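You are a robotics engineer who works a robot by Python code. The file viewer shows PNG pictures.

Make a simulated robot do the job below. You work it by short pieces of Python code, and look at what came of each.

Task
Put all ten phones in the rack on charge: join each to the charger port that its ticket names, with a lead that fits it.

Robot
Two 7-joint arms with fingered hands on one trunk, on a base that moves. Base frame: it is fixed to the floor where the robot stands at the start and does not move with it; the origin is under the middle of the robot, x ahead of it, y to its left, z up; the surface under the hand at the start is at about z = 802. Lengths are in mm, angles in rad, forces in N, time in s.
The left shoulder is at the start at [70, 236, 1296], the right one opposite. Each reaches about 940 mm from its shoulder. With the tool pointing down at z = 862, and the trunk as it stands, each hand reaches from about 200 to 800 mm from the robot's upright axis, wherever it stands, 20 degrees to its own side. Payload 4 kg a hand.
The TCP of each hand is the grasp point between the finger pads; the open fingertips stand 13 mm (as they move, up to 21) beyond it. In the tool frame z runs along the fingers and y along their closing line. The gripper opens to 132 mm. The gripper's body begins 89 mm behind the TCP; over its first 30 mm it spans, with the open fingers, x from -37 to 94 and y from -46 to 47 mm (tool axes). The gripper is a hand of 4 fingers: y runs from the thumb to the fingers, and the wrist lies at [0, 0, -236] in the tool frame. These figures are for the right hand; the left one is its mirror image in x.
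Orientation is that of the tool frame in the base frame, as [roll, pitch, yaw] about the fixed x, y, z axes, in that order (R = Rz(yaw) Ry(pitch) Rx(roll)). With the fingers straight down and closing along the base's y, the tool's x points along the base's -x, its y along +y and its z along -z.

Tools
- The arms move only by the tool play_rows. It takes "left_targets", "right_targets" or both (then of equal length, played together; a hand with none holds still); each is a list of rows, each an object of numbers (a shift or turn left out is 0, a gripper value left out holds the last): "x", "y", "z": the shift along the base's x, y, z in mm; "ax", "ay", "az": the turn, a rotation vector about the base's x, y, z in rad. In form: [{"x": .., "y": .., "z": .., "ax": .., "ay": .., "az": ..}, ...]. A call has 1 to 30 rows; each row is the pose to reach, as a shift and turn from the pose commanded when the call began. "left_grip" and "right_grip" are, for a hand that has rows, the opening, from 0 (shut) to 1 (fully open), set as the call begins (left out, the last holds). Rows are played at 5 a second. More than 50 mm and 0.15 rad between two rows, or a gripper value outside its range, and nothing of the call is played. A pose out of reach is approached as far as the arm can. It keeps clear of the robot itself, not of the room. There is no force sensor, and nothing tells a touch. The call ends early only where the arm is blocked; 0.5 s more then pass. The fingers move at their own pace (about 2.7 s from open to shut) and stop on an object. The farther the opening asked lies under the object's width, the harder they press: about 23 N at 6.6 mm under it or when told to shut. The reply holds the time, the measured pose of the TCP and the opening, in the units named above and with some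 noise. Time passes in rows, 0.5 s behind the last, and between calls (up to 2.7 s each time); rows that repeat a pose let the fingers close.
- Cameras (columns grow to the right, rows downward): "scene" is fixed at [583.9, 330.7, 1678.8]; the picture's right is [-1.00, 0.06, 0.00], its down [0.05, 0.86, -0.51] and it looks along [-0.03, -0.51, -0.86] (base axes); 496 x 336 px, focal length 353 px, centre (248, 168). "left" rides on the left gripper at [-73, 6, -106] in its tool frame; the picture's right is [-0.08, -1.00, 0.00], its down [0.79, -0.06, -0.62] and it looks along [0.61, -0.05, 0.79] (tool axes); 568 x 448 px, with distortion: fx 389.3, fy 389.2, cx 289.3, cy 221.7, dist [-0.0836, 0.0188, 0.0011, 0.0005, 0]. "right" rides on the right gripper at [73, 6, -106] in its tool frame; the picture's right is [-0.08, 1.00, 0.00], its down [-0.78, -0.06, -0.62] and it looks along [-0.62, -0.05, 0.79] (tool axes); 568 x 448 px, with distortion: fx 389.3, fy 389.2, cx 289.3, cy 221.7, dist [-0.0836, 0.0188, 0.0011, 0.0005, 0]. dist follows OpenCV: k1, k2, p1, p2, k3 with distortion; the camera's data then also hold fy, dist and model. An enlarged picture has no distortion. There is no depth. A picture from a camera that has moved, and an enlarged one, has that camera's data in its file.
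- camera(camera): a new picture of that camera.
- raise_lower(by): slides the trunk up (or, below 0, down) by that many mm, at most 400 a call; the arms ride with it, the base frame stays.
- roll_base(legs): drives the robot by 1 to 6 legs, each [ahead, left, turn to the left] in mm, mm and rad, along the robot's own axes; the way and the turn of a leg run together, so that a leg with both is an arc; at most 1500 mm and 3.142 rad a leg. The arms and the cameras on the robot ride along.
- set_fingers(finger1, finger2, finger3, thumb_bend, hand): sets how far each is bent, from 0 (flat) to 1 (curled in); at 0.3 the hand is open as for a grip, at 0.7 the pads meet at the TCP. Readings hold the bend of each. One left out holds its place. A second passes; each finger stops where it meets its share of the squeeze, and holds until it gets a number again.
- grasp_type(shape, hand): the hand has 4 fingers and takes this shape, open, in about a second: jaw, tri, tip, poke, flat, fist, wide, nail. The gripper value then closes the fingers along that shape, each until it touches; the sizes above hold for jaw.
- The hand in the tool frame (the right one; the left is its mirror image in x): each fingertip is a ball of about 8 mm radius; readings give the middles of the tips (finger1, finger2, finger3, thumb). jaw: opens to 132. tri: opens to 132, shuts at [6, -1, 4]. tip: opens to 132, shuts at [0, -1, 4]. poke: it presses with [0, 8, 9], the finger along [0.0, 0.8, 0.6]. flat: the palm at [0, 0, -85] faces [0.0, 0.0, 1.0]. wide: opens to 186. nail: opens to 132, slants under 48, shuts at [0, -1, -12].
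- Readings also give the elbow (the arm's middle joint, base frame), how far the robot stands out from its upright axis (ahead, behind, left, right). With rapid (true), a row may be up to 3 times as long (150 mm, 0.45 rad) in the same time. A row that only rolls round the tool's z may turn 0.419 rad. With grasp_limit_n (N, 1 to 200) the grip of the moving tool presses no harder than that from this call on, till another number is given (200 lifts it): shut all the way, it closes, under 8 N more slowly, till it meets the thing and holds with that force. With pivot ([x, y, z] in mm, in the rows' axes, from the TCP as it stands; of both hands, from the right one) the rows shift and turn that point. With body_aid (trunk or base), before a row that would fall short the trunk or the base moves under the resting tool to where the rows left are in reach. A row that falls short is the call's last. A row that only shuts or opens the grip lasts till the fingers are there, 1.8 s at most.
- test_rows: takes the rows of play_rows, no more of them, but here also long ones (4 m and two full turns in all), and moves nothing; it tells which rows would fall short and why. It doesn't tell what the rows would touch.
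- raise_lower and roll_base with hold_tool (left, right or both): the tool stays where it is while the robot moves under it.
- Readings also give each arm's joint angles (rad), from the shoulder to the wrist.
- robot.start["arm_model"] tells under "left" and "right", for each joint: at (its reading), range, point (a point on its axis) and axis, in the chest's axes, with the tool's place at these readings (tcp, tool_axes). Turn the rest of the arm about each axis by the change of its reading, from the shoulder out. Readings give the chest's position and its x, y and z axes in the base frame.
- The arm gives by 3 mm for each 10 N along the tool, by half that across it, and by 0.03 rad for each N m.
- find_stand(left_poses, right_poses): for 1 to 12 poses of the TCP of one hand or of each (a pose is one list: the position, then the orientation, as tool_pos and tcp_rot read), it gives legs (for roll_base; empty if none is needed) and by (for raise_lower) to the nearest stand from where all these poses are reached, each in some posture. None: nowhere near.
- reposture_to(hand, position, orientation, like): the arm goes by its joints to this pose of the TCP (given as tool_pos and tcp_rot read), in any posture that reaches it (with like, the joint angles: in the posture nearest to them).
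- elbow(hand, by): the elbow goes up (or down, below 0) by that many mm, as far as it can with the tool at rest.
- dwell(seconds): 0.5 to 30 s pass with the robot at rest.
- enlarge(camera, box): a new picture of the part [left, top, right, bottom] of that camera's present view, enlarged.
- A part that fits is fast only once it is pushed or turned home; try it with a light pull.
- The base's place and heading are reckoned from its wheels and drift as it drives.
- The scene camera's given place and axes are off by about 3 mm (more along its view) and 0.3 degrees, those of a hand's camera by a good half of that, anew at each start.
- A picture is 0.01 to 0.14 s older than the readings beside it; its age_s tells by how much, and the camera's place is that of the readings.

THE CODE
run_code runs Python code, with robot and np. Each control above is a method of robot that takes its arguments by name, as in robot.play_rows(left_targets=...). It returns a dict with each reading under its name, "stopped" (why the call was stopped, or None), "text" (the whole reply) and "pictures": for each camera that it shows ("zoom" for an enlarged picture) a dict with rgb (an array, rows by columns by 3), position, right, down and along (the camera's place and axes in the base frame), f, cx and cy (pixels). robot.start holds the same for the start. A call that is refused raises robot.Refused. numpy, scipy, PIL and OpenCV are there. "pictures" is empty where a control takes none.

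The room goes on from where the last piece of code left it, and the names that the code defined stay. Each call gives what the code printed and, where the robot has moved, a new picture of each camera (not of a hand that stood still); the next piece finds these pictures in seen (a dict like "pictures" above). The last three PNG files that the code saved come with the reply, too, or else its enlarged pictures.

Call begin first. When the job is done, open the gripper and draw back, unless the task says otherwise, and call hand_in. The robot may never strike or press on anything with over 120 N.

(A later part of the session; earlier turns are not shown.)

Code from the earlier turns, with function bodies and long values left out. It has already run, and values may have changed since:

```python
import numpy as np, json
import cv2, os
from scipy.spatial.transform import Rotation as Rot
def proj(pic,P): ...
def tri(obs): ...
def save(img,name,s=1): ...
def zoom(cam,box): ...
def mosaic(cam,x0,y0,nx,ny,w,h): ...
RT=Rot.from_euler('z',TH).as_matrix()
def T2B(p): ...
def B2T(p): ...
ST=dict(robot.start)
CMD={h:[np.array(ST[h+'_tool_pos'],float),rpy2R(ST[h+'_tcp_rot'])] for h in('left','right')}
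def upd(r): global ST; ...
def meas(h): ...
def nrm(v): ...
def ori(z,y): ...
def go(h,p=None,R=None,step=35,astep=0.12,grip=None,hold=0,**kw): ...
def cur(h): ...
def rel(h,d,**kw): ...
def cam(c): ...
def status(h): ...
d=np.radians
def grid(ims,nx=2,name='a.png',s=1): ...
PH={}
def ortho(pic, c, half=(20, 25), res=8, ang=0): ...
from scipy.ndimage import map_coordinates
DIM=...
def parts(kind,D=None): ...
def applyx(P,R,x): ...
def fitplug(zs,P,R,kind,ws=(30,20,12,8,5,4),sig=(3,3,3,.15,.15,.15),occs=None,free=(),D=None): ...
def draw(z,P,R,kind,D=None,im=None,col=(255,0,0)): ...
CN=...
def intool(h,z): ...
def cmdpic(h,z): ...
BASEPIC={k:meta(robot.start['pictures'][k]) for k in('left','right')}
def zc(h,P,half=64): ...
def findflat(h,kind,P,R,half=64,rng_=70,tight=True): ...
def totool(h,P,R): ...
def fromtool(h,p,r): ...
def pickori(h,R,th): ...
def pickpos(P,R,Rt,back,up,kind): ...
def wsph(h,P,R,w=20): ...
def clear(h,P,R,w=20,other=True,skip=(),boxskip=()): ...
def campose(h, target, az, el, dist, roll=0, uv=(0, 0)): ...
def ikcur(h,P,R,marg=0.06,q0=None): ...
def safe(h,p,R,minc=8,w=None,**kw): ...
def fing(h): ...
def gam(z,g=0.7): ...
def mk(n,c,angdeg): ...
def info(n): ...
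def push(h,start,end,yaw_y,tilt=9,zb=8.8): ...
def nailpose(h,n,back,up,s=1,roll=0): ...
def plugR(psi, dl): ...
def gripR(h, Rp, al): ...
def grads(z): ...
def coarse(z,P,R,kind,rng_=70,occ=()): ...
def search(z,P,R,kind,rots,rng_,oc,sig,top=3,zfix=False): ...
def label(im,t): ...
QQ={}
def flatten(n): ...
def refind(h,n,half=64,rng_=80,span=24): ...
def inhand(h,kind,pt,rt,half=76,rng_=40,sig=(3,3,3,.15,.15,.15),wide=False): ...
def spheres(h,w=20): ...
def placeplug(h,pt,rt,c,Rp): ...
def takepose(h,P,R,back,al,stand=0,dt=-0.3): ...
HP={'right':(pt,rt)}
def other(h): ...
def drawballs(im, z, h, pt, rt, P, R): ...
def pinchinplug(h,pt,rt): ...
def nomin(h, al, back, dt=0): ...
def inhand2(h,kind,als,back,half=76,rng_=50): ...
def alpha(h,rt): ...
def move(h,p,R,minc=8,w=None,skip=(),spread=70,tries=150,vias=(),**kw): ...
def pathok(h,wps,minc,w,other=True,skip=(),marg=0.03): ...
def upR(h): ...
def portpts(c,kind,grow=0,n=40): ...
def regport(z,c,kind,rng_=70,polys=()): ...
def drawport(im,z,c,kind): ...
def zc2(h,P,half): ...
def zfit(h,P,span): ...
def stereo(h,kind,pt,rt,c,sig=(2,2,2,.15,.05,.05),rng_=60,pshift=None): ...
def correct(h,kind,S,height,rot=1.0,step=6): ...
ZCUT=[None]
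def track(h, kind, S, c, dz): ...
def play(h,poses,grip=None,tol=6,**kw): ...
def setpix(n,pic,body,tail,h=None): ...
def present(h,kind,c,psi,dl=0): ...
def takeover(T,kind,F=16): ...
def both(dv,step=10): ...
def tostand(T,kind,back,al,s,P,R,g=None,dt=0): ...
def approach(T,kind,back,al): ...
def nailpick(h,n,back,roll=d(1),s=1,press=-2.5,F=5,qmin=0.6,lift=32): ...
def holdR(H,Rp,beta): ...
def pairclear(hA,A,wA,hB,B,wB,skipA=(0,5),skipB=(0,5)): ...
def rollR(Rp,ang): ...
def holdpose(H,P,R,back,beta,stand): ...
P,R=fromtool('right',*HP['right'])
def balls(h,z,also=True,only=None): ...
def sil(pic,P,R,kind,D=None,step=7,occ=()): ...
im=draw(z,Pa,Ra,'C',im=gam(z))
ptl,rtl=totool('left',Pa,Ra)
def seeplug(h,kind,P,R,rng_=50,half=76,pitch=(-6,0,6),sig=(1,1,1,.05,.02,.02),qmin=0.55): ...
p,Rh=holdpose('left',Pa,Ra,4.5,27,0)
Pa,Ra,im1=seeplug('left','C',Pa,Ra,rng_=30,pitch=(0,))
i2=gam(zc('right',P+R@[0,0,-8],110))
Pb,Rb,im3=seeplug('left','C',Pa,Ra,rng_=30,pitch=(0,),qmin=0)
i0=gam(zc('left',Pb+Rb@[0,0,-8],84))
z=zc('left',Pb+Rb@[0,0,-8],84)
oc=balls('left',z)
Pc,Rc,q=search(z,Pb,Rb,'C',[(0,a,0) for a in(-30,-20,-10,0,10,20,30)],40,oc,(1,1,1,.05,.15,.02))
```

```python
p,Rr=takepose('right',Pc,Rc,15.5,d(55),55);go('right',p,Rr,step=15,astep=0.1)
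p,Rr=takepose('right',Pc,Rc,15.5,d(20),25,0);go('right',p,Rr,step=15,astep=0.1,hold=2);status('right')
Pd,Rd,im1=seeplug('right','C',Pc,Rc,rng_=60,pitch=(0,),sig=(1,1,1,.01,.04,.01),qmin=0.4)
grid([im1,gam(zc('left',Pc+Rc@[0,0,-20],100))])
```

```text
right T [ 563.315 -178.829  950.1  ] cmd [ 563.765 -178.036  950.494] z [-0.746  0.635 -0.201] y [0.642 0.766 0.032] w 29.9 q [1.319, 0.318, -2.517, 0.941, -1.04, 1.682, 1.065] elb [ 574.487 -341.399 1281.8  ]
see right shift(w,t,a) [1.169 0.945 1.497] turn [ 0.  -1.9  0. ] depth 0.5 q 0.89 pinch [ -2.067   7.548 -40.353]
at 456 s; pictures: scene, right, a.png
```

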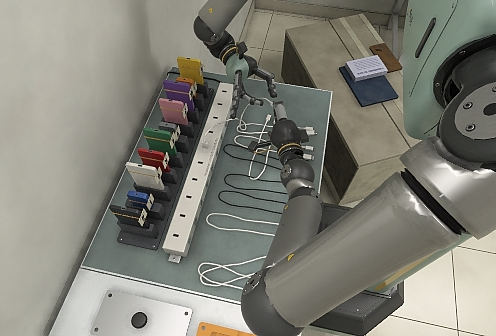

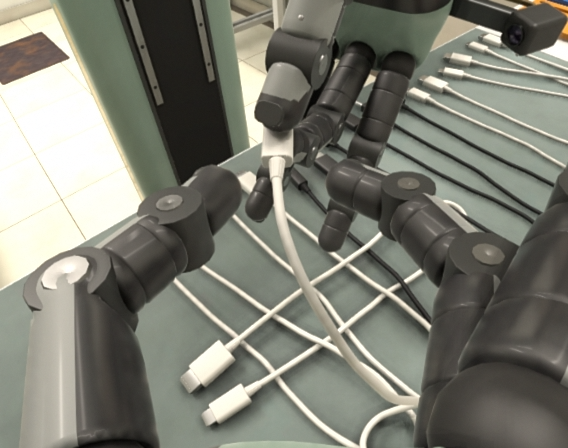

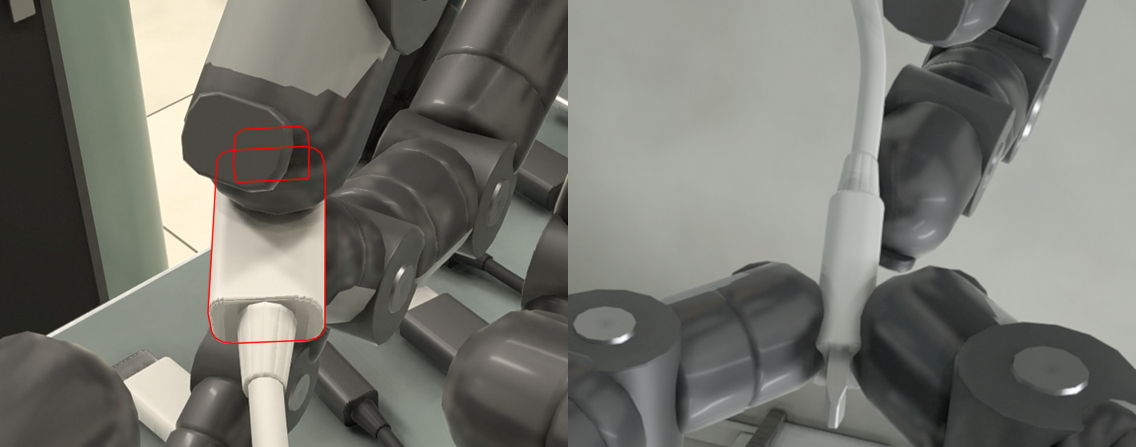

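```python
def ballcheck(T,kind,PT,RTp,PH_,RH):
    # PT,RTp: plug in T's frame ; PH_,RH: plug in H's frame
    H=other(T);z=zc(H,PH_+RH@[0,0,-14],96);ref=np.array([0,0,-18.])
    F=np.array(ST[T+'_fingertips']);F[:,0]=0;F[1,2]=4.6;F[3,2]=3.7;Pt,Rt=CMD[T]
    X=[PH_+RH@ref+(Pt+Rt@F[k]-PT-RTp@ref) for k in(1,3)];rayd=nrm(PT+RTp@ref-Pt-Rt@CN[T][0])
    g=cv2.GaussianBlur(np.sqrt(z['rgb'].astype(np.float32).mean(2)+3),(0,0),0.9);im=gam(z,0.6);res=[];poly=sil(z,PH_,RH,kind)[1]
    for k,(x,r,dr) in enumerate(zip(X,(7.7,8.8),((0,-.75,.66),(0,.42,.9)))):
        c0=proj(z,x);tx=nrm(proj(z,x+Rt[:,0])-c0);up=np.array([-tx[1],tx[0]]);up*=np.sign(up@(proj(z,x+Rt@dr)-c0));bs=(-9,0,c0,1)
        a=np.radians(np.arange(-5,41,5));n=np.vstack([np.outer(np.cos(a),s*tx)+np.outer(np.sin(a),up) for s in(1,-1)])
        for dl in np.arange(-5,5.01,0.2):
            xx=x+rayd*dl;c=proj(z,xx);rr=z['f']*r/((xx-z['position'])@z['along']);o=c+n*(rr+2);i=c+n*(rr-2)
            s=np.clip(map_coordinates(g,o[:,::-1].T,order=1,mode='nearest')-map_coordinates(g,i[:,::-1].T,order=1,mode='nearest'),-.5,2).mean()
            if s>bs[0]:bs=(s,dl,c,rr)
        res.append((bs[0],bs[1],(RH.T@(x+rayd*bs[1]-PH_))[1]));cv2.circle(im,tuple((bs[2]*8).astype(int)),int(bs[3]*8),(0,255,0),1,cv2.LINE_AA,3)
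    print('ballcheck (score,along ray,t)',np.round(res,2).tolist());return np.array(res),draw(z,PH_,RH,kind,im=im),rayd
res,im0,rayd=ballcheck('right','C',Pd,Rd,Pc,Rc)
p,Rr=takepose('right',Pd,Rd,15.5,d(20),0,0);go('right',p,Rr,step=6,hold=2,grip=22/132)
Pd,Rd,im1=seeplug('right','C',Pd,Rd,rng_=30,pitch=(0,),sig=(1,1,1,.01,.02,.01),qmin=0.4)
res,im2,rayd=ballcheck('right','C',Pd,Rd,Pc,Rc)
grid([im0,im1,im2])
```

```text
ballcheck (score,along ray,t) [[0.42, -0.8, 8.06], [0.67, -5.0, 11.5]]
see right shift(w,t,a) [-0.688 -0.407 -0.555] turn [ 0.  -0.1  0. ] depth -0.1 q 0.94 pinch [  0.809   0.689 -14.733]
ballcheck (score,along ray,t) [[1.24, 0.4, -0.08], [0.32, 5.0, -3.51]]
at 458 s; pictures: scene, right, a.png
```

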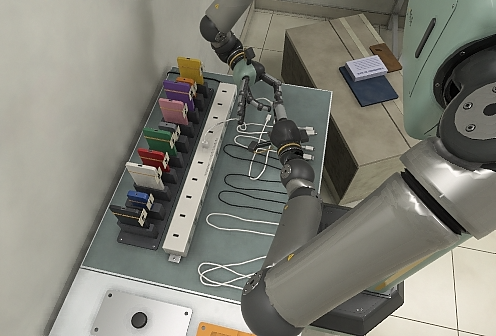

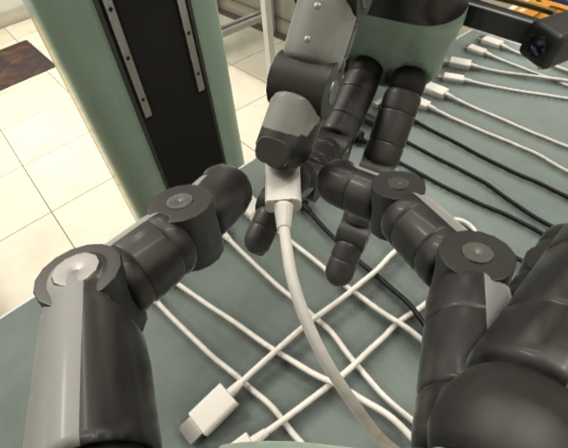

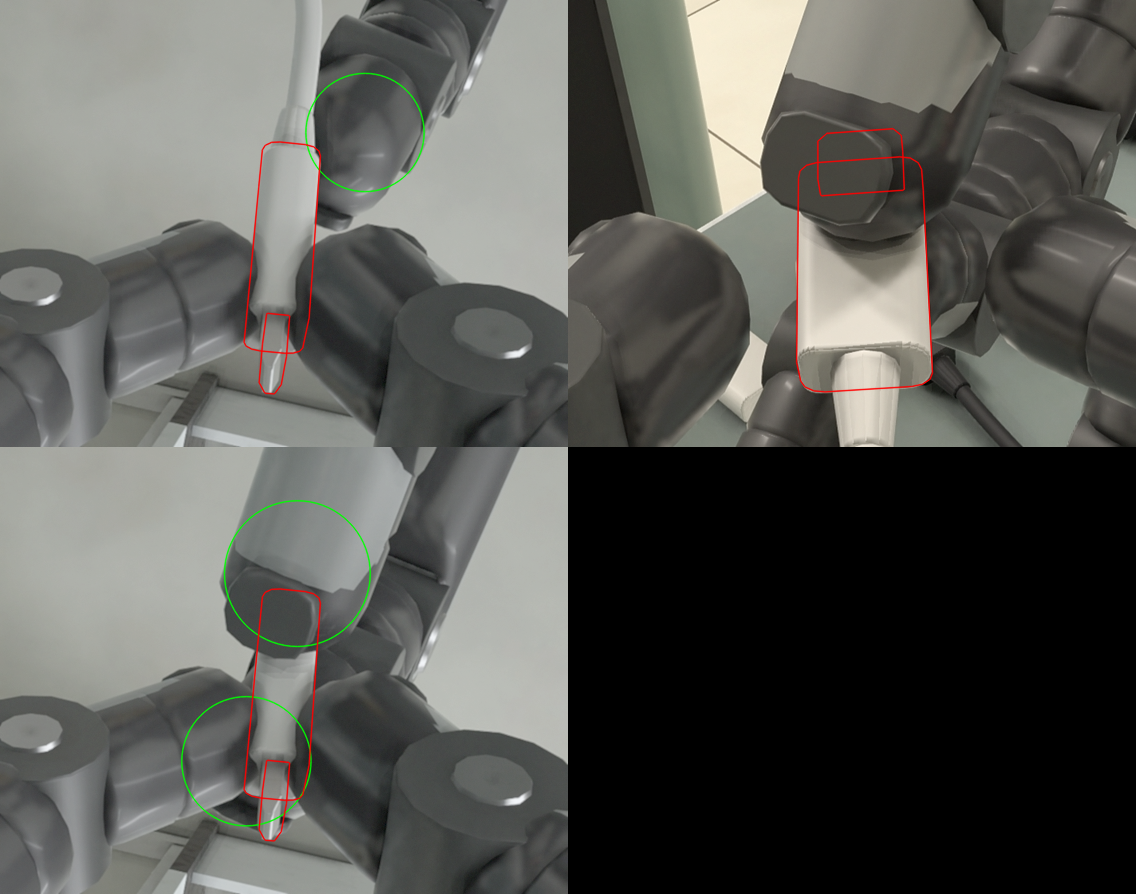

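```python
rel('right',RT.T@(-Rd[:,0]*0.6),hold=0)
go('right',grip=0,hold=5,grasp_limit_n=18);print(fing('right'),fing('left'))
i0=gam(zc('left',Pc+Rc@[0,0,-14],96))
w=ST['right_width']
if 6<w<12.5:
    go('left',grip=22/132,hold=4);i1=gam(zc('left',Pc+Rc@[0,0,-14],96))
    rel('left',RT.T@CMD['left'][1]@[0,0,-30],step=8,hold=1)
    Pe,Re,im=seeplug('right','C',Pd,Rd,rng_=30,pitch=(-8,0,8),sig=(2,2,2,.08,.03,.03),qmin=0.4);HP['right']=totool('right',Pe,Re);print(alpha('right',HP['right'][1]),fing('right'))
    Pf,Rf,im2=seeplug('left','C',Pc,Rc,rng_=50,pitch=(-16,-8,0,8,16),sig=(1,1,1,.1,.02,.02),qmin=0)
    grid([i0,i1,im,im2])
```

```text
f[0.0, 10.6, 3.9] t[0.8, -13.4, 4.0] s[-23.2, 78.3, 4.0] w8.5 b[0.25, 0.69, 0.26, 0.67] f[0.1, 8.6, 4.7] t[0.0, -10.2, 2.9] s[23.4, 77.6, 3.9] w4.7 b[0.15, 0.7, 0.27, 0.69]
see right shift(w,t,a) [-0.063 -0.614  0.149] turn [1.6 1.5 0.2] depth 0.6 q 0.75 pinch [  1.167   1.193 -15.158]
18.385016208573187 f[0.3, 11.1, 3.9] t[0.8, -13.4, 4.0] s[-23.2, 78.3, 4.0] w8.5 b[0.26, 0.69, 0.27, 0.67]
see left shift(w,t,a) [-0.57   0.619 -1.335] turn [ 1.2 -0.1  0.5] depth 0.3 q 0.81 pinch [-13.9     1.804  23.387]
at 464 s; pictures: scene, right, left, a.png
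```

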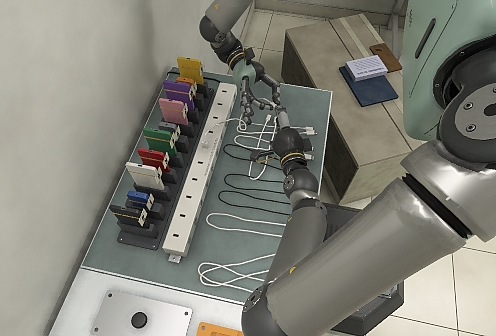

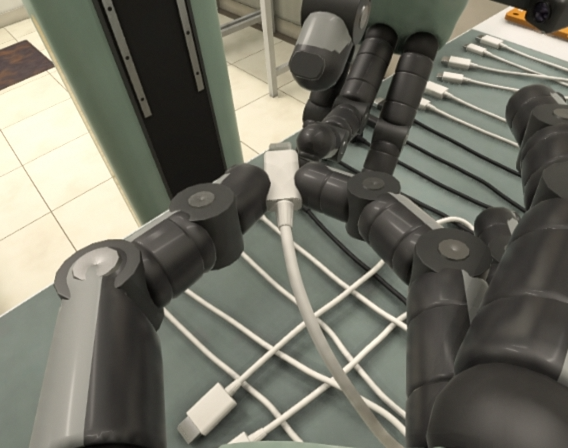

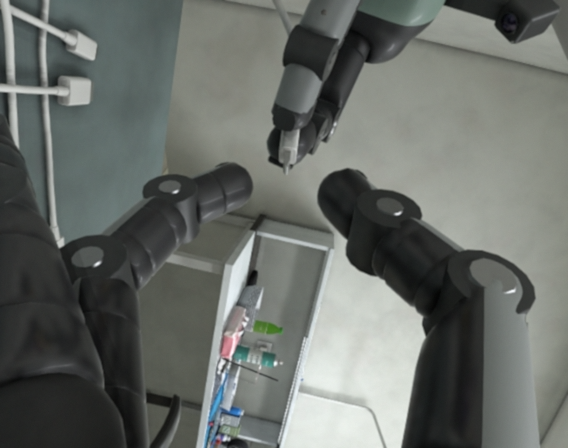

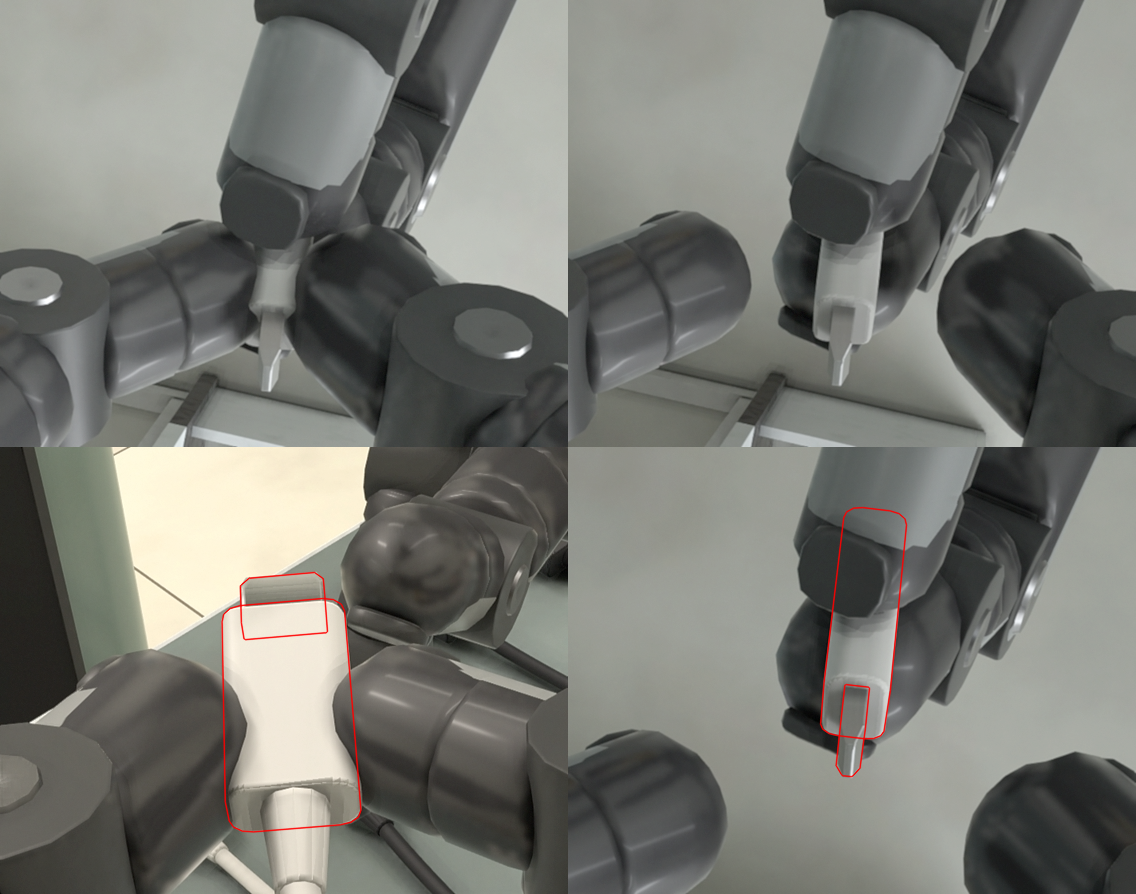

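```python
PH.update(black=np.array([812.5,215.5,959.5]),blue=np.array([812.3,161.6,925.]),white=np.array([812.2,106.8,967.5]),red=np.array([812.6,52.2,947.8]),green=np.array([812.3,-1.8,962.8]),grey=np.array([811.8,-55.4,917.]),pink=np.array([811.4,-108.7,954.5]),purple=np.array([811.3,-163,968.5]),orange=np.array([811.3,-217.4,926.8]),yellow=np.array([811.2,-271.6,956.8]))
def hung(h,z,dP,also=False):
    return [(X+dP,r+0.7) for X,r in balls(h,z,False,only=(h,))]
def stereo(h,kind,pt,rt,c,sig=(2,2,2,.12,.04,.04),rng_=60):
    P,R=fromtool(h,pt,rt);top=P-R[:,2]*DIM[kind]['l'];mid=(top+T2B(c))/2;span=np.linalg.norm(top-T2B(c))+18
    zs=[];qs=[];Ps=[]
    for hh in(h,other(h)):
        z=zfit(hh,mid,span)
        P1,_=coarse(z,P,R,kind,rng_ if hh!=h else 24,hung(h,z,0))
        P1,R1,q1=search(z,P1,R,kind,[(0,0,0)] if hh==h else [(a,0,0) for a in(-8,0,8)],10,hung(h,z,(P1-P)*(hh!=h)),(1,1,1,.04,.02,.02))
        if hh!=h:Ro=R1
        z2,q,s,dl=regport(z,c,kind,rng_+20,sil(z,P1,R1,kind)[1]);zs.append(z2);qs+=[q1,q];Ps.append((z2,*proj(z,P1)))
    P1,e=tri(Ps)
    P1,R1,q,_=fitplug(zs,P1,Ro,kind,ws=(8,6,4),sig=sig,occs=[hung(h,z,P1-P) for z in zs])
    tip=B2T(P1+R1[:,2]*DIM[kind]['tl'])-c;rv=np.degrees(RT.T@Rot.from_matrix(upR(h)@R1.T).as_rotvec())
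    print('tip-port',tip,'turn(U,V,Z)',rv.round(1),'q %.2f'%q,np.round(qs,2),e)
    ims=[drawport(draw(z,P1,R1,kind,im=gam(z)),z,c,kind) for z in zs]
    dl=zs[0]['position']-cmdpic(h,BASEPIC[h])['position'];pt,rt=totool(h,P1-dl,R1)
    return dict(P=P1,R=R1,tip=tip,rv=rv,ims=ims,q=q,qs=qs,e=e[0],pt=pt,rt=rt,dl=dl,zs=zs,P0=P1-dl)
def track(h,kind,S,c,dz):
    o=other(h);z0=S['zs'][1];z=zfit(o,T2B(np.array(c)+[0,0,13]),46)
    for k in('position','right','down','along'):z[k]=z0[k]
    R=upR(h) if kind!='B' else S['R'];ZCUT[0]=c[2]+0.3;bs=None
    try:
        for hz in sorted(set([max(0.1,dz+e) for e in(0,1.5,3,4.5,6)])):
            P=T2B(np.array(c)+[0,0,hz]);oc=hung(h,z,P-fromtool(h,S['pt'],S['rt'])[0])
            P1,R1,q,_=fitplug([z],P,R,kind,ws=(10,7,5,4),sig=(.2,.3,2,.06,.02,.02),occs=[oc])
            if bs is None or q>bs[2]+0.01:bs=(P1,R1,q)
        P1,R1,q=bs;im=draw(z,P1,R1,kind,im=gam(z))
    finally:ZCUT[0]=None
    g=B2T(P1)-c;tl=np.degrees(RT.T@R1[:,2])[:2];print('gap',g,'tilt',tl.round(1),'q %.2f'%q,'give',B2T(meas(h)[0])-cur(h),ST[h+'_width']);return g[2],im,tl
move('left',[520,60,990],ori([0,-1,-0.6],[-0.6,0,-0.8]),grip=0.45,w=60);move('left',[580,110,1020],ori([0.2,-0.6,-1],[-0.9,-0.4,0]))
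pt,rt=HP['right'];p,Rr=placeplug('right',pt,rt,[690,-130,1000],upR('right'));move('right',p,Rr,step=14,astep=0.08,spread=25,hold=1)
for az in(120,130,140):
    for el in(15,22):
        P_,R_=campose('left',PH['pink']+[0,0,12],d(az),d(el),250,0);print(az,el,B2T(P_),ikcur('left',P_,R_),clear('left',P_,R_,60,False))
```

```text
120 15 [752.105  -5.285 990.585] (array([ 1.49 ,  0.609, -1.941,  1.786, -0.523, -0.189, -0.081]), True) (np.float64(16.6), 'green', 5)
120 22 [ 754.017   -8.597 1004.934] (array([ 1.567,  0.521, -1.926,  1.745, -0.699, -0.139,  0.033]), True) (np.float64(29.7), 'green', 5)
130 15 [735.048 -17.153 990.585] (array([ 1.479,  0.578, -1.94 ,  1.885, -0.55 , -0.405,  0.133]), True) (np.float64(16.5), 'green', 5)
130 22 [ 737.506  -20.082 1004.934] (array([ 1.562,  0.489, -1.92 ,  1.833, -0.742, -0.308,  0.276]), True) (np.float64(29.7), 'green', 5)
140 15 [720.311 -31.802 990.585] (array([ 1.472,  0.5  , -1.933,  1.94 , -0.636, -0.601,  0.396]), True) (np.float64(26.3), 'green', 5)
140 22 [ 723.24   -34.26  1004.934] (array([ 1.558,  0.416, -1.91 ,  1.88 , -0.828, -0.452,  0.55 ]), True) (np.float64(35.6), 'green', 5)
at 477 s; pictures: scene, right, left
```

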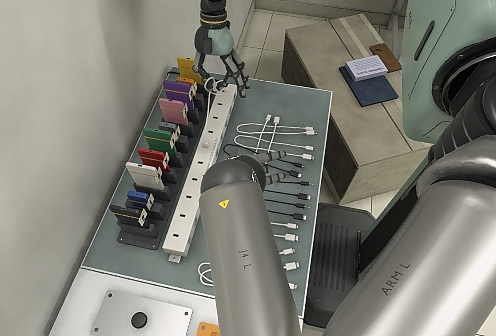

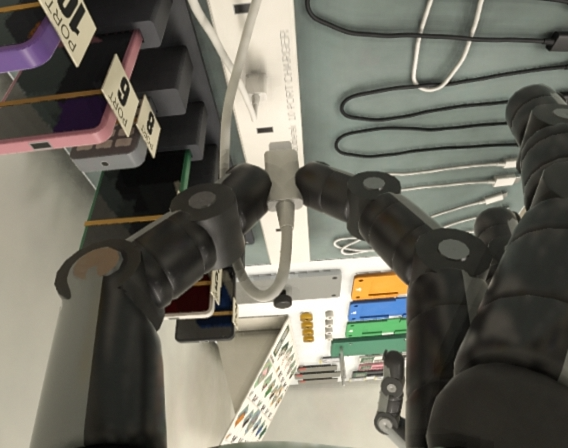

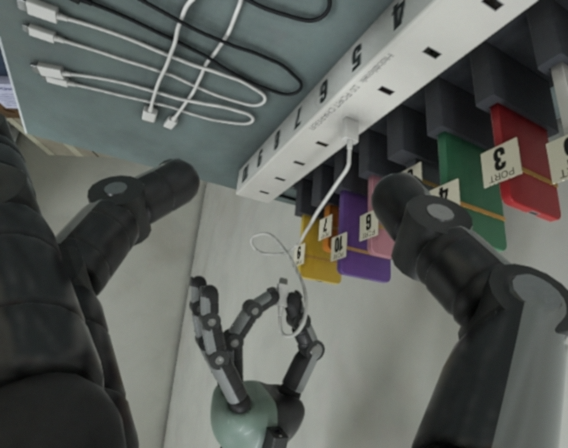

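```python
i0=zoom('scene',[170,50,270,118])
p,Rr=placeplug('right',pt,rt,PH['pink']+[0,0,36],upR('right'));go('right',p,Rr,step=12,hold=1)
P_,R_=campose('left',PH['pink']+[0,0,14],d(132),d(19),250,0);move('left',B2T(P_),R_,hold=1)
p,Rr=placeplug('right',pt,rt,PH['pink']+[0,0,19],upR('right'));go('right',p,Rr,step=8,hold=2)
S=stereo('right','C',pt,rt,PH['pink']);grid(S['ims']+[i0,zoom('scene',[150,50,270,131])])
```

```text
tip-port [-0.069 -1.516 10.919] turn(U,V,Z) [2.6 1.6 0.2] q 0.73 [0.82 0.92 0.59 1.  ] [0.1, 0.1]
at 484 s; pictures: scene, right, left, a.png
```

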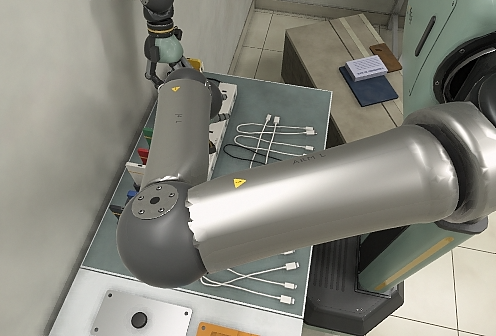

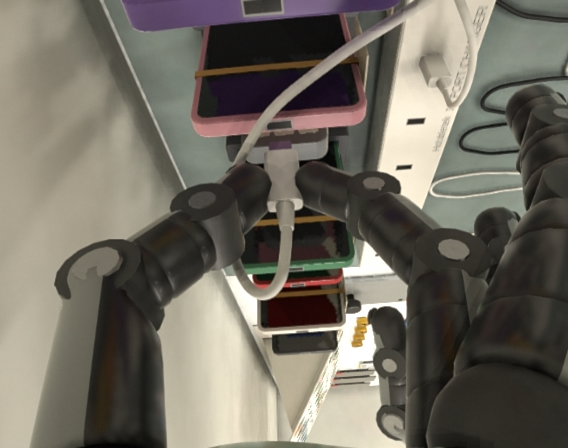

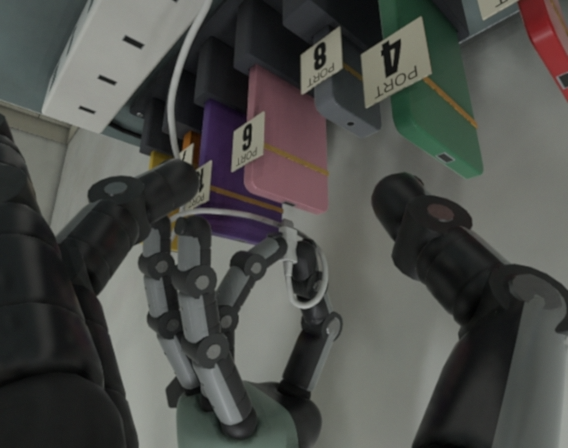

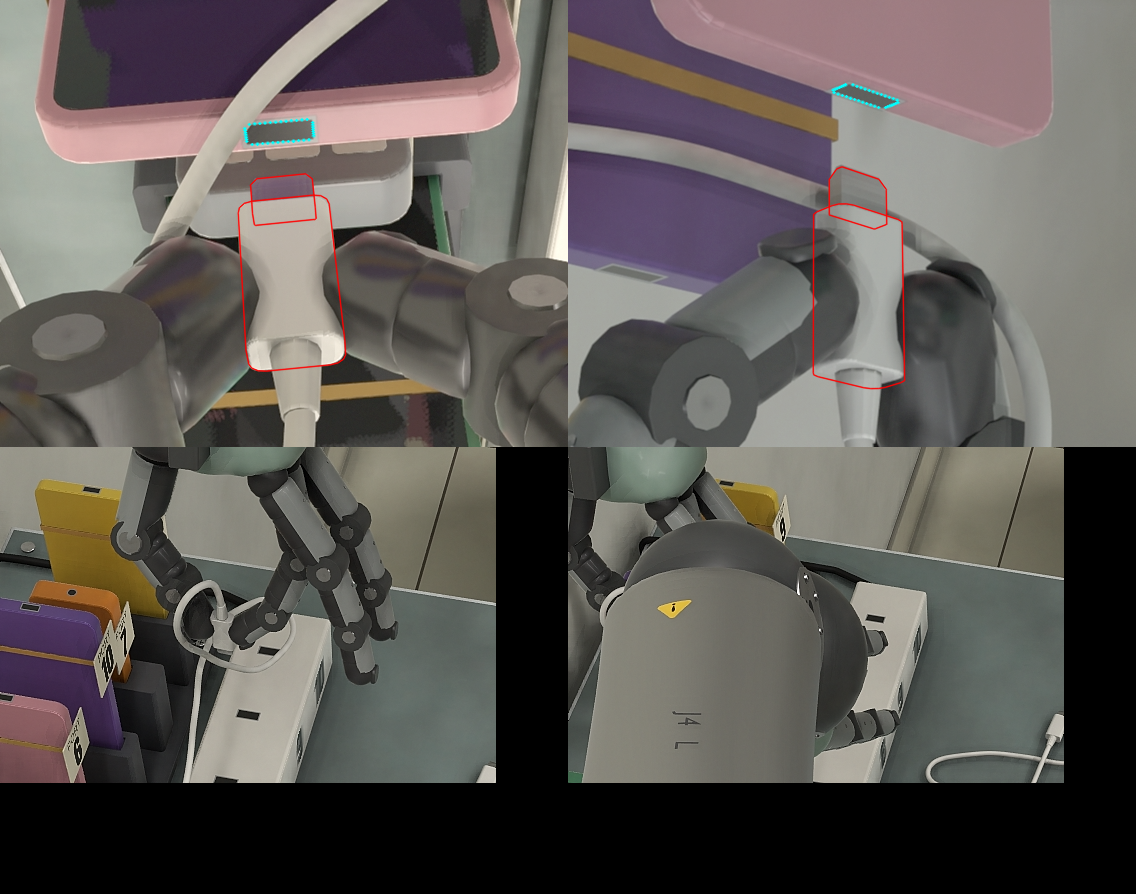

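```python
def align(h,kind,c,S,heights=(5.5,2.2),tol=0.45,maxn=5):
    for i in range(maxn):
        if S['q']<0.5 or S['qs'][1]<0.35 or S['qs'][3]<0.35 or S['e']>0.8:grid(S['ims']);raise RuntimeError('stereo poor')
        if i>=len(heights) and np.abs(S['tip'][:2]).max()<tol:break
        correct(h,kind,S,heights[min(i,len(heights)-1)],rot=(1,0.6,0.3,0,0)[i]);S=stereo(h,kind,S['pt'],S['rt'],c,rng_=36)
    return S
S=align('right','C',PH['pink'],S);grid(S['ims'],2,s=1.2)
```

```text
tip-port [-0.463 -0.347  5.121] turn(U,V,Z) [0.2 0.2 0.4] q 0.76 [0.84 0.92 0.71 1.  ] [0.04, 0.04]
tip-port [0.058 0.169 1.898] turn(U,V,Z) [-0.3  0.2  0.2] q 0.73 [0.87 0.68 0.69 0.95] [0.12, 0.12]
at 486 s; pictures: scene, right, a.png
```

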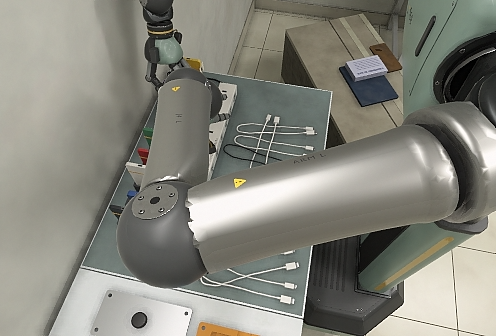

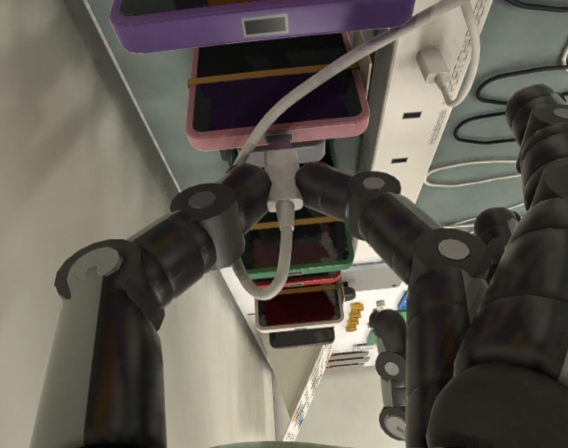

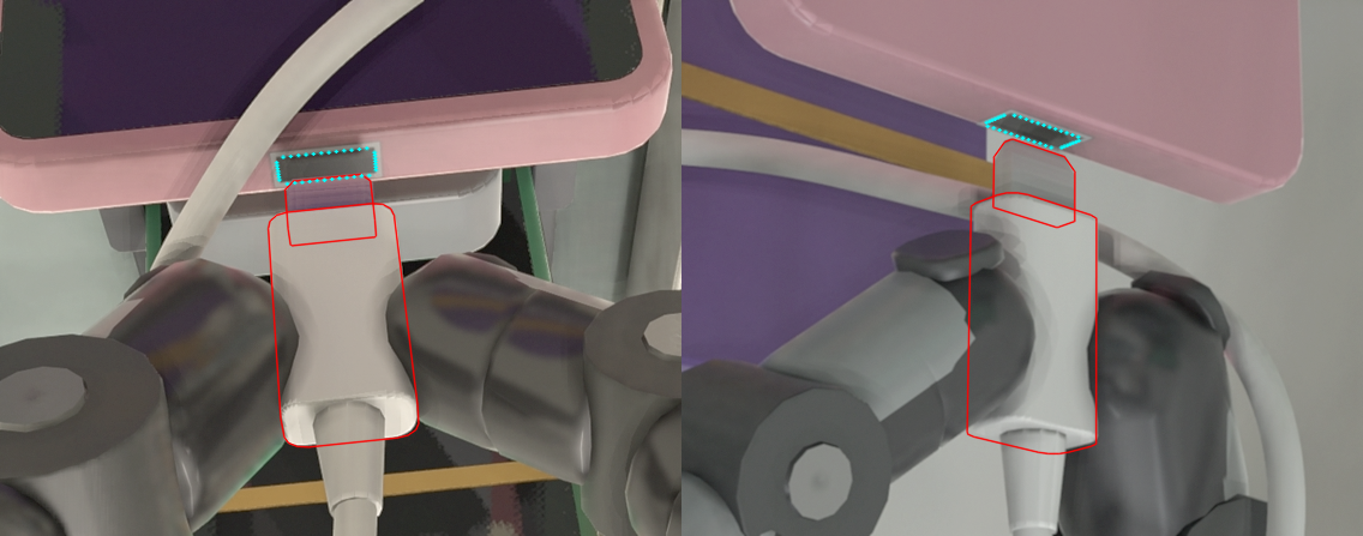

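```python
def insert(h,kind,c,S,maxover=9):
    tl=DIM[kind]['tl'];correct(h,kind,S,-2.0,rot=0,step=1.5);c0=cur(h);g,im,t=track(h,kind,S,c,tl-2.5);ims=[im];cmd=tl-2.0;lat=np.zeros(2)
    if g>tl-0.4:print('not entering?')
    for i in range(12):
        dz=2.5 if g>2.5 else 1.8
        k=np.clip(np.radians(t)*16*0.8,-0.8,0.8)*(np.abs(t)>0.8)   # follow the lean
        if np.abs(lat+k).max()<3.5:lat+=k
        cmd-=dz;go(h,c0+np.r_[lat,cmd-(tl-2.0)],step=1.5,hold=1,tol=15);g0=g
        g,im,t=track(h,kind,S,c,max(0,g-dz-0.5));ims.append(im)
        if g<0.7 and g0<0.9:break
        if g-cmd>maxover or np.abs(t).max()>7 or(g>tl-0.8 and g-cmd>4):print('STUCK');break
    print('cmd gap',cmd,'lat',lat);S.update(c0=c0,lat=lat,over=g-cmd,g=g);return ims
ims=insert('right','C',PH['pink'],S);grid([ims[0],ims[-1],gam(zc('right',T2B(PH['pink']+[0,0,10]),80))],3,s=0.8)
```

```text
gap [-0.062 -0.122  6.393] tilt [0.1 0.7] q 0.65 give [-0.142 -1.459 -0.264] 8.2
not entering?
gap [0.126 0.265 5.335] tilt [ 0.1 -0. ] q 0.62 give [-0.537 -1.153  2.436] 8.2
gap [0.091 0.177 4.206] tilt [-0.1 -1.5] q 0.46 give [-1.607 -1.033  2.436] 8.3
gap [0.044 0.09  2.779] tilt [-0.3 -0.9] q 0.33 give [-1.205 -0.275  3.836] 8.3
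gap [0.039 0.093 0.121] tilt [-0.4  0.2] q 0.64 give [0.889 0.599 5.036] 8.3
gap [0.082 0.172 0.198] tilt [-0.2 -1.3] q 0.34 give [-0.576  1.025  4.636] 8.4
cmd gap -7.3 lat [ 0.   -0.53]
at 490 s; pictures: scene, right, a.png
```

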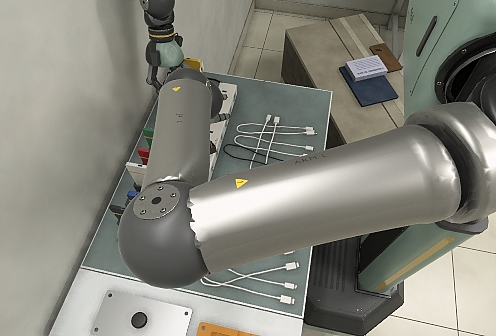

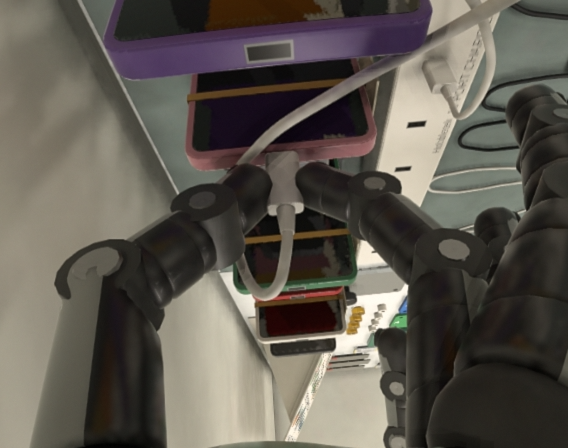

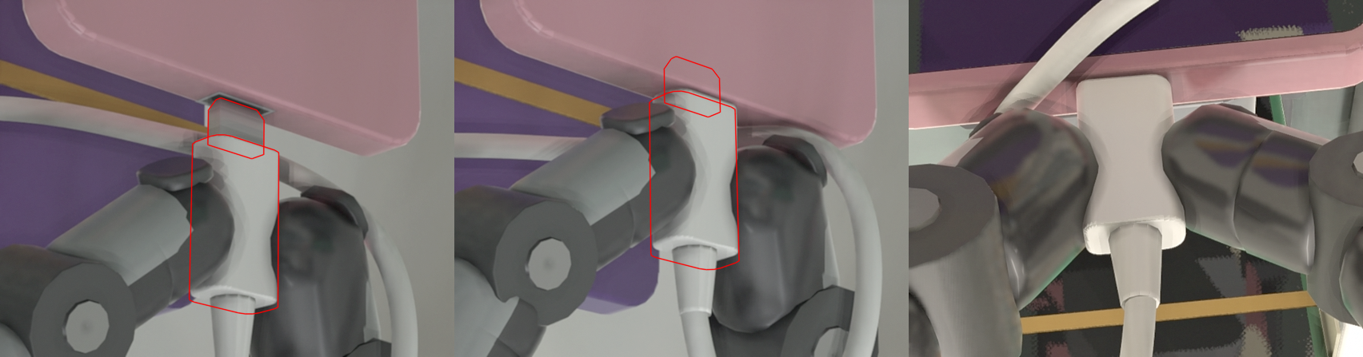

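```python
rel('right',[0,0,4.5],step=2,hold=1,tol=15);i0=gam(zfit('left',T2B(PH['pink']+[0,0,12]),46))
go('right',grip=19/132,hold=4)
zt=RT.T@CMD['right'][1][:,2]
rel('right',-zt*25+[0,-6,0],step=6);i1=cam('right');rel('right',-zt*45+[0,-20,0],step=10,hold=2)
grid([i0,gam(zfit('left',T2B(PH['pink']+[0,0,12]),46)),i1,gam(zfit('right',T2B(PH['pink']+[0,0,10]),46))])
```

```text
at 497 s; pictures: scene, right, a.png
```

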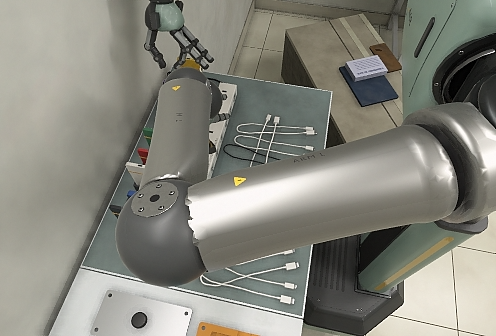

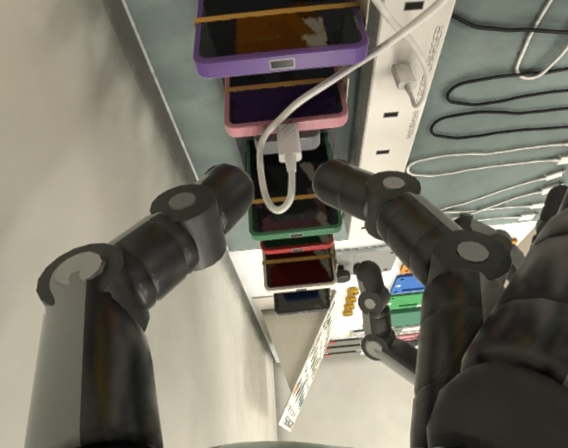

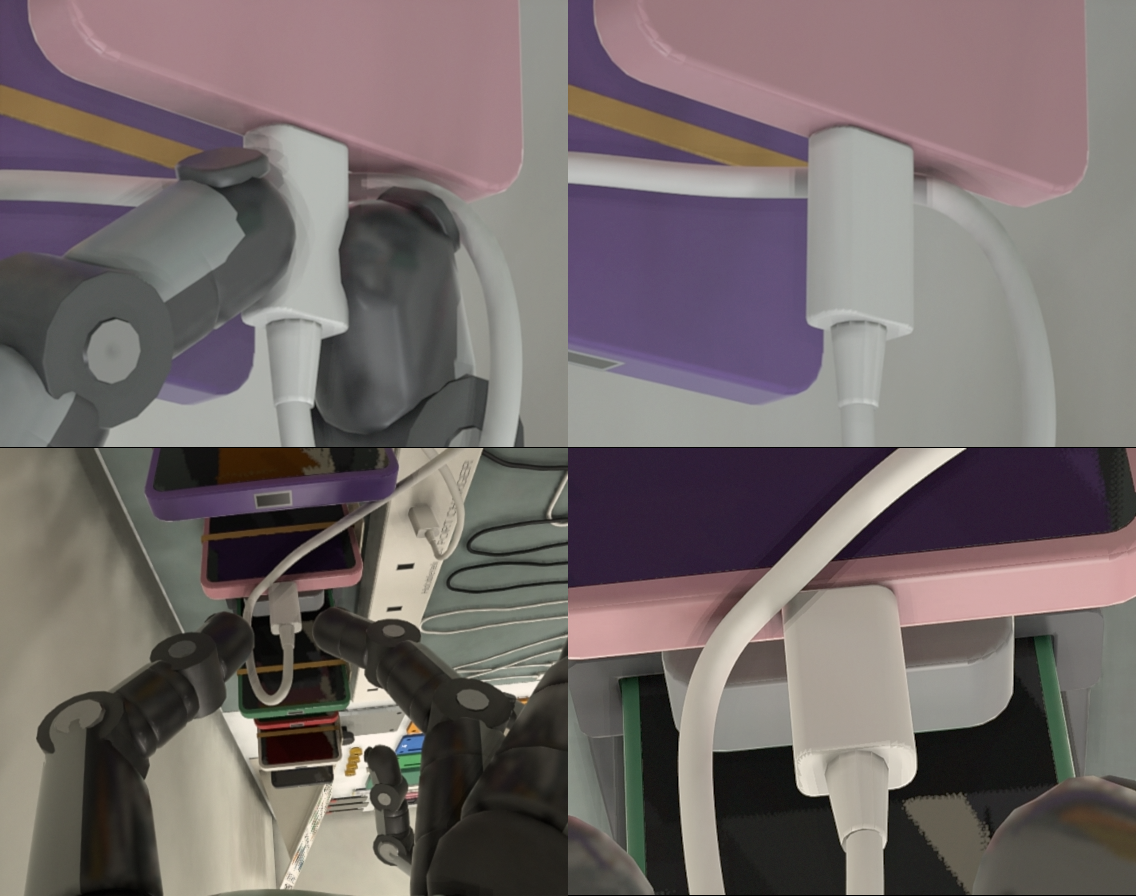

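```python
rel('left',[-50,40,30],step=20);rel('right',[-30,-40,30],step=20)
def park(h):
    s=1 if h=='left' else -1
    move(h,[560,s*300-18,1010],ori([0,-s*0.3,-1],[-1,-s*0.4,0]))
    move(h,[470,s*470-18,960],ori([0.2,-s*0.2,-1],[-0.6,-s*0.8,0]))
park('left');move('right',[600,-330,1060],ori([0,0.3,-1],[-1,0.4,0]));status('left')
save(mosaic('scene',110,50,2,2,112,76),'a.png')
```

```text
left T [465.806 451.198 961.   ] cmd [470. 452. 960.] z [ 0.195 -0.192 -0.962] y [-0.605 -0.795  0.036] w 58.9 q [1.529, 1.955, -1.995, 2.162, -0.944, -0.073, -0.527] elb [ 145.586  550.32  1376.4  ]
at 506 s; pictures: scene, right, left, a.png
```

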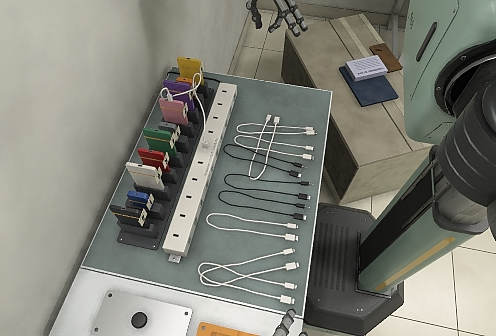

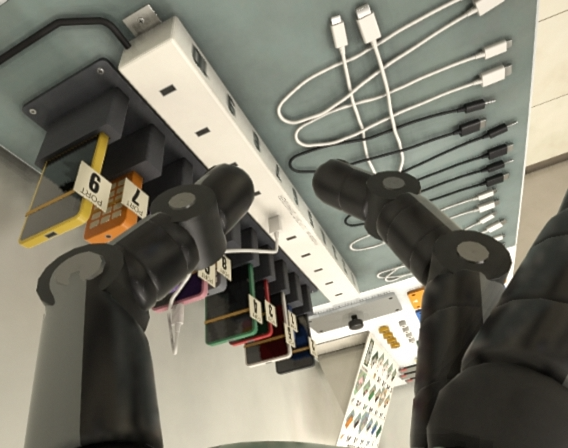

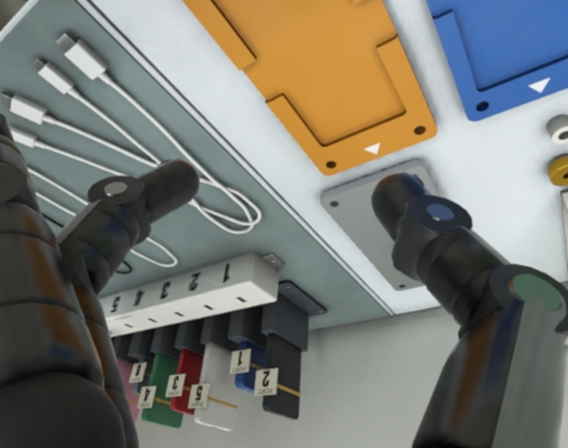

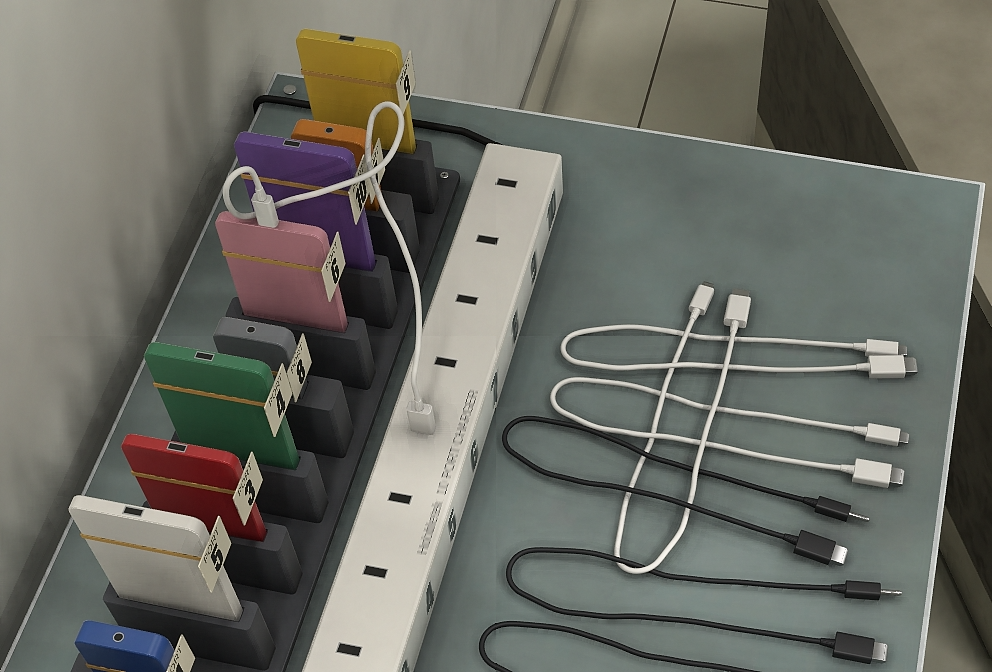

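```python
move('right',[535,-235,880],ori([0,-0.35,-1],[-1,0,0]),grip=1,hold=6)
pic=cmdpic('right',cam('right'))
def mapview(pic,U0,U1,V0,V1,res=3,name='a.png',z=805,stepg=20):
    im=ortho(pic,[(U0+U1)/2,(V0+V1)/2,z],((V1-V0)/2,(U1-U0)/2),res).copy()
    for U in range(int(np.ceil(U0/stepg))*stepg,int(U1),stepg):
        y=int((U-U0)*res);cv2.line(im,(0,y),(12,y),(255,255,0),1);cv2.putText(im,str(U),(14,y+4),0,0.4,(255,255,0),1)
        for V in range(int(np.ceil(V0/stepg))*stepg,int(V1),stepg):cv2.circle(im,(int((V-V0)*res),y),1,(255,0,0),-1)
    for V in range(int(np.ceil(V0/stepg))*stepg,int(V1),stepg):
        x=int((V-V0)*res);cv2.putText(im,str(V),(x-16,12),0,0.4,(255,255,0),1)
    if name:save(im,name)
    return im
mapview(pic,400,680,-320,-100);
```

```text
at 509 s; pictures: scene, right, a.png
```

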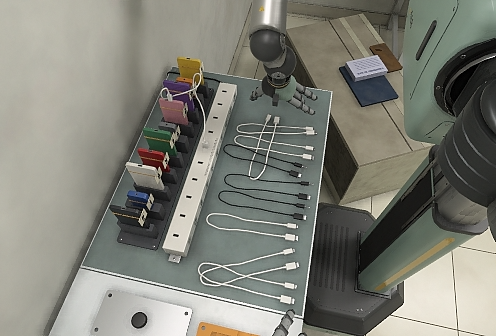

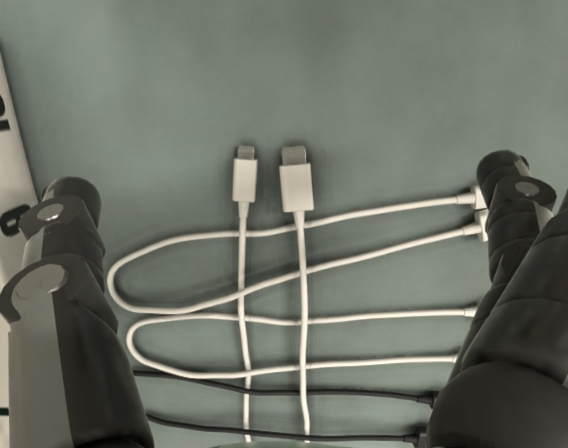

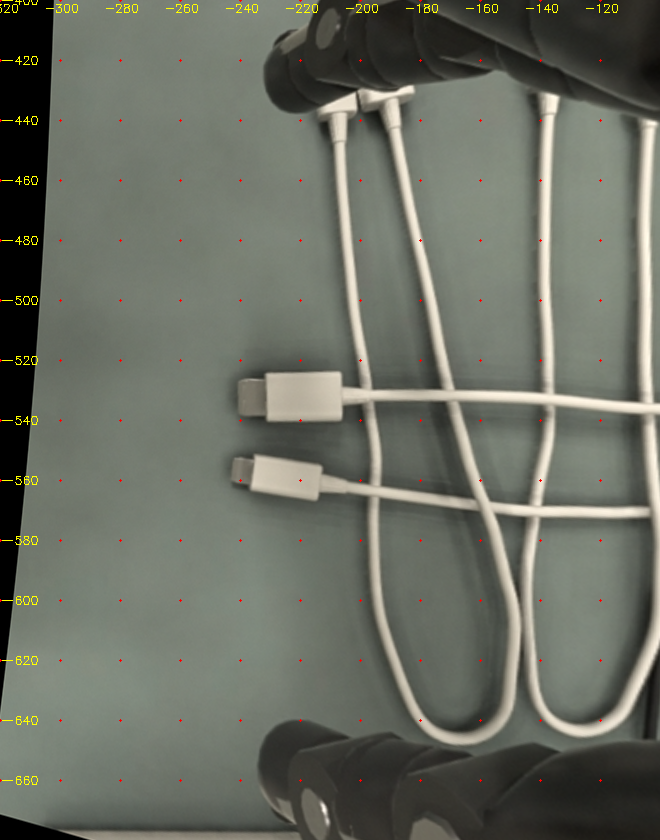

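```python
ims=[gam(zc('right',T2B([548,-180,805]),64)),gam(zc('right',T2B([552,-120,805]),56)),gam(zc('right',T2B([555,-70,805]),56))]
ims.append(zoom('scene',[232,128,302,186]));grid(ims)
```

```text
at 509 s; pictures: a.png
```

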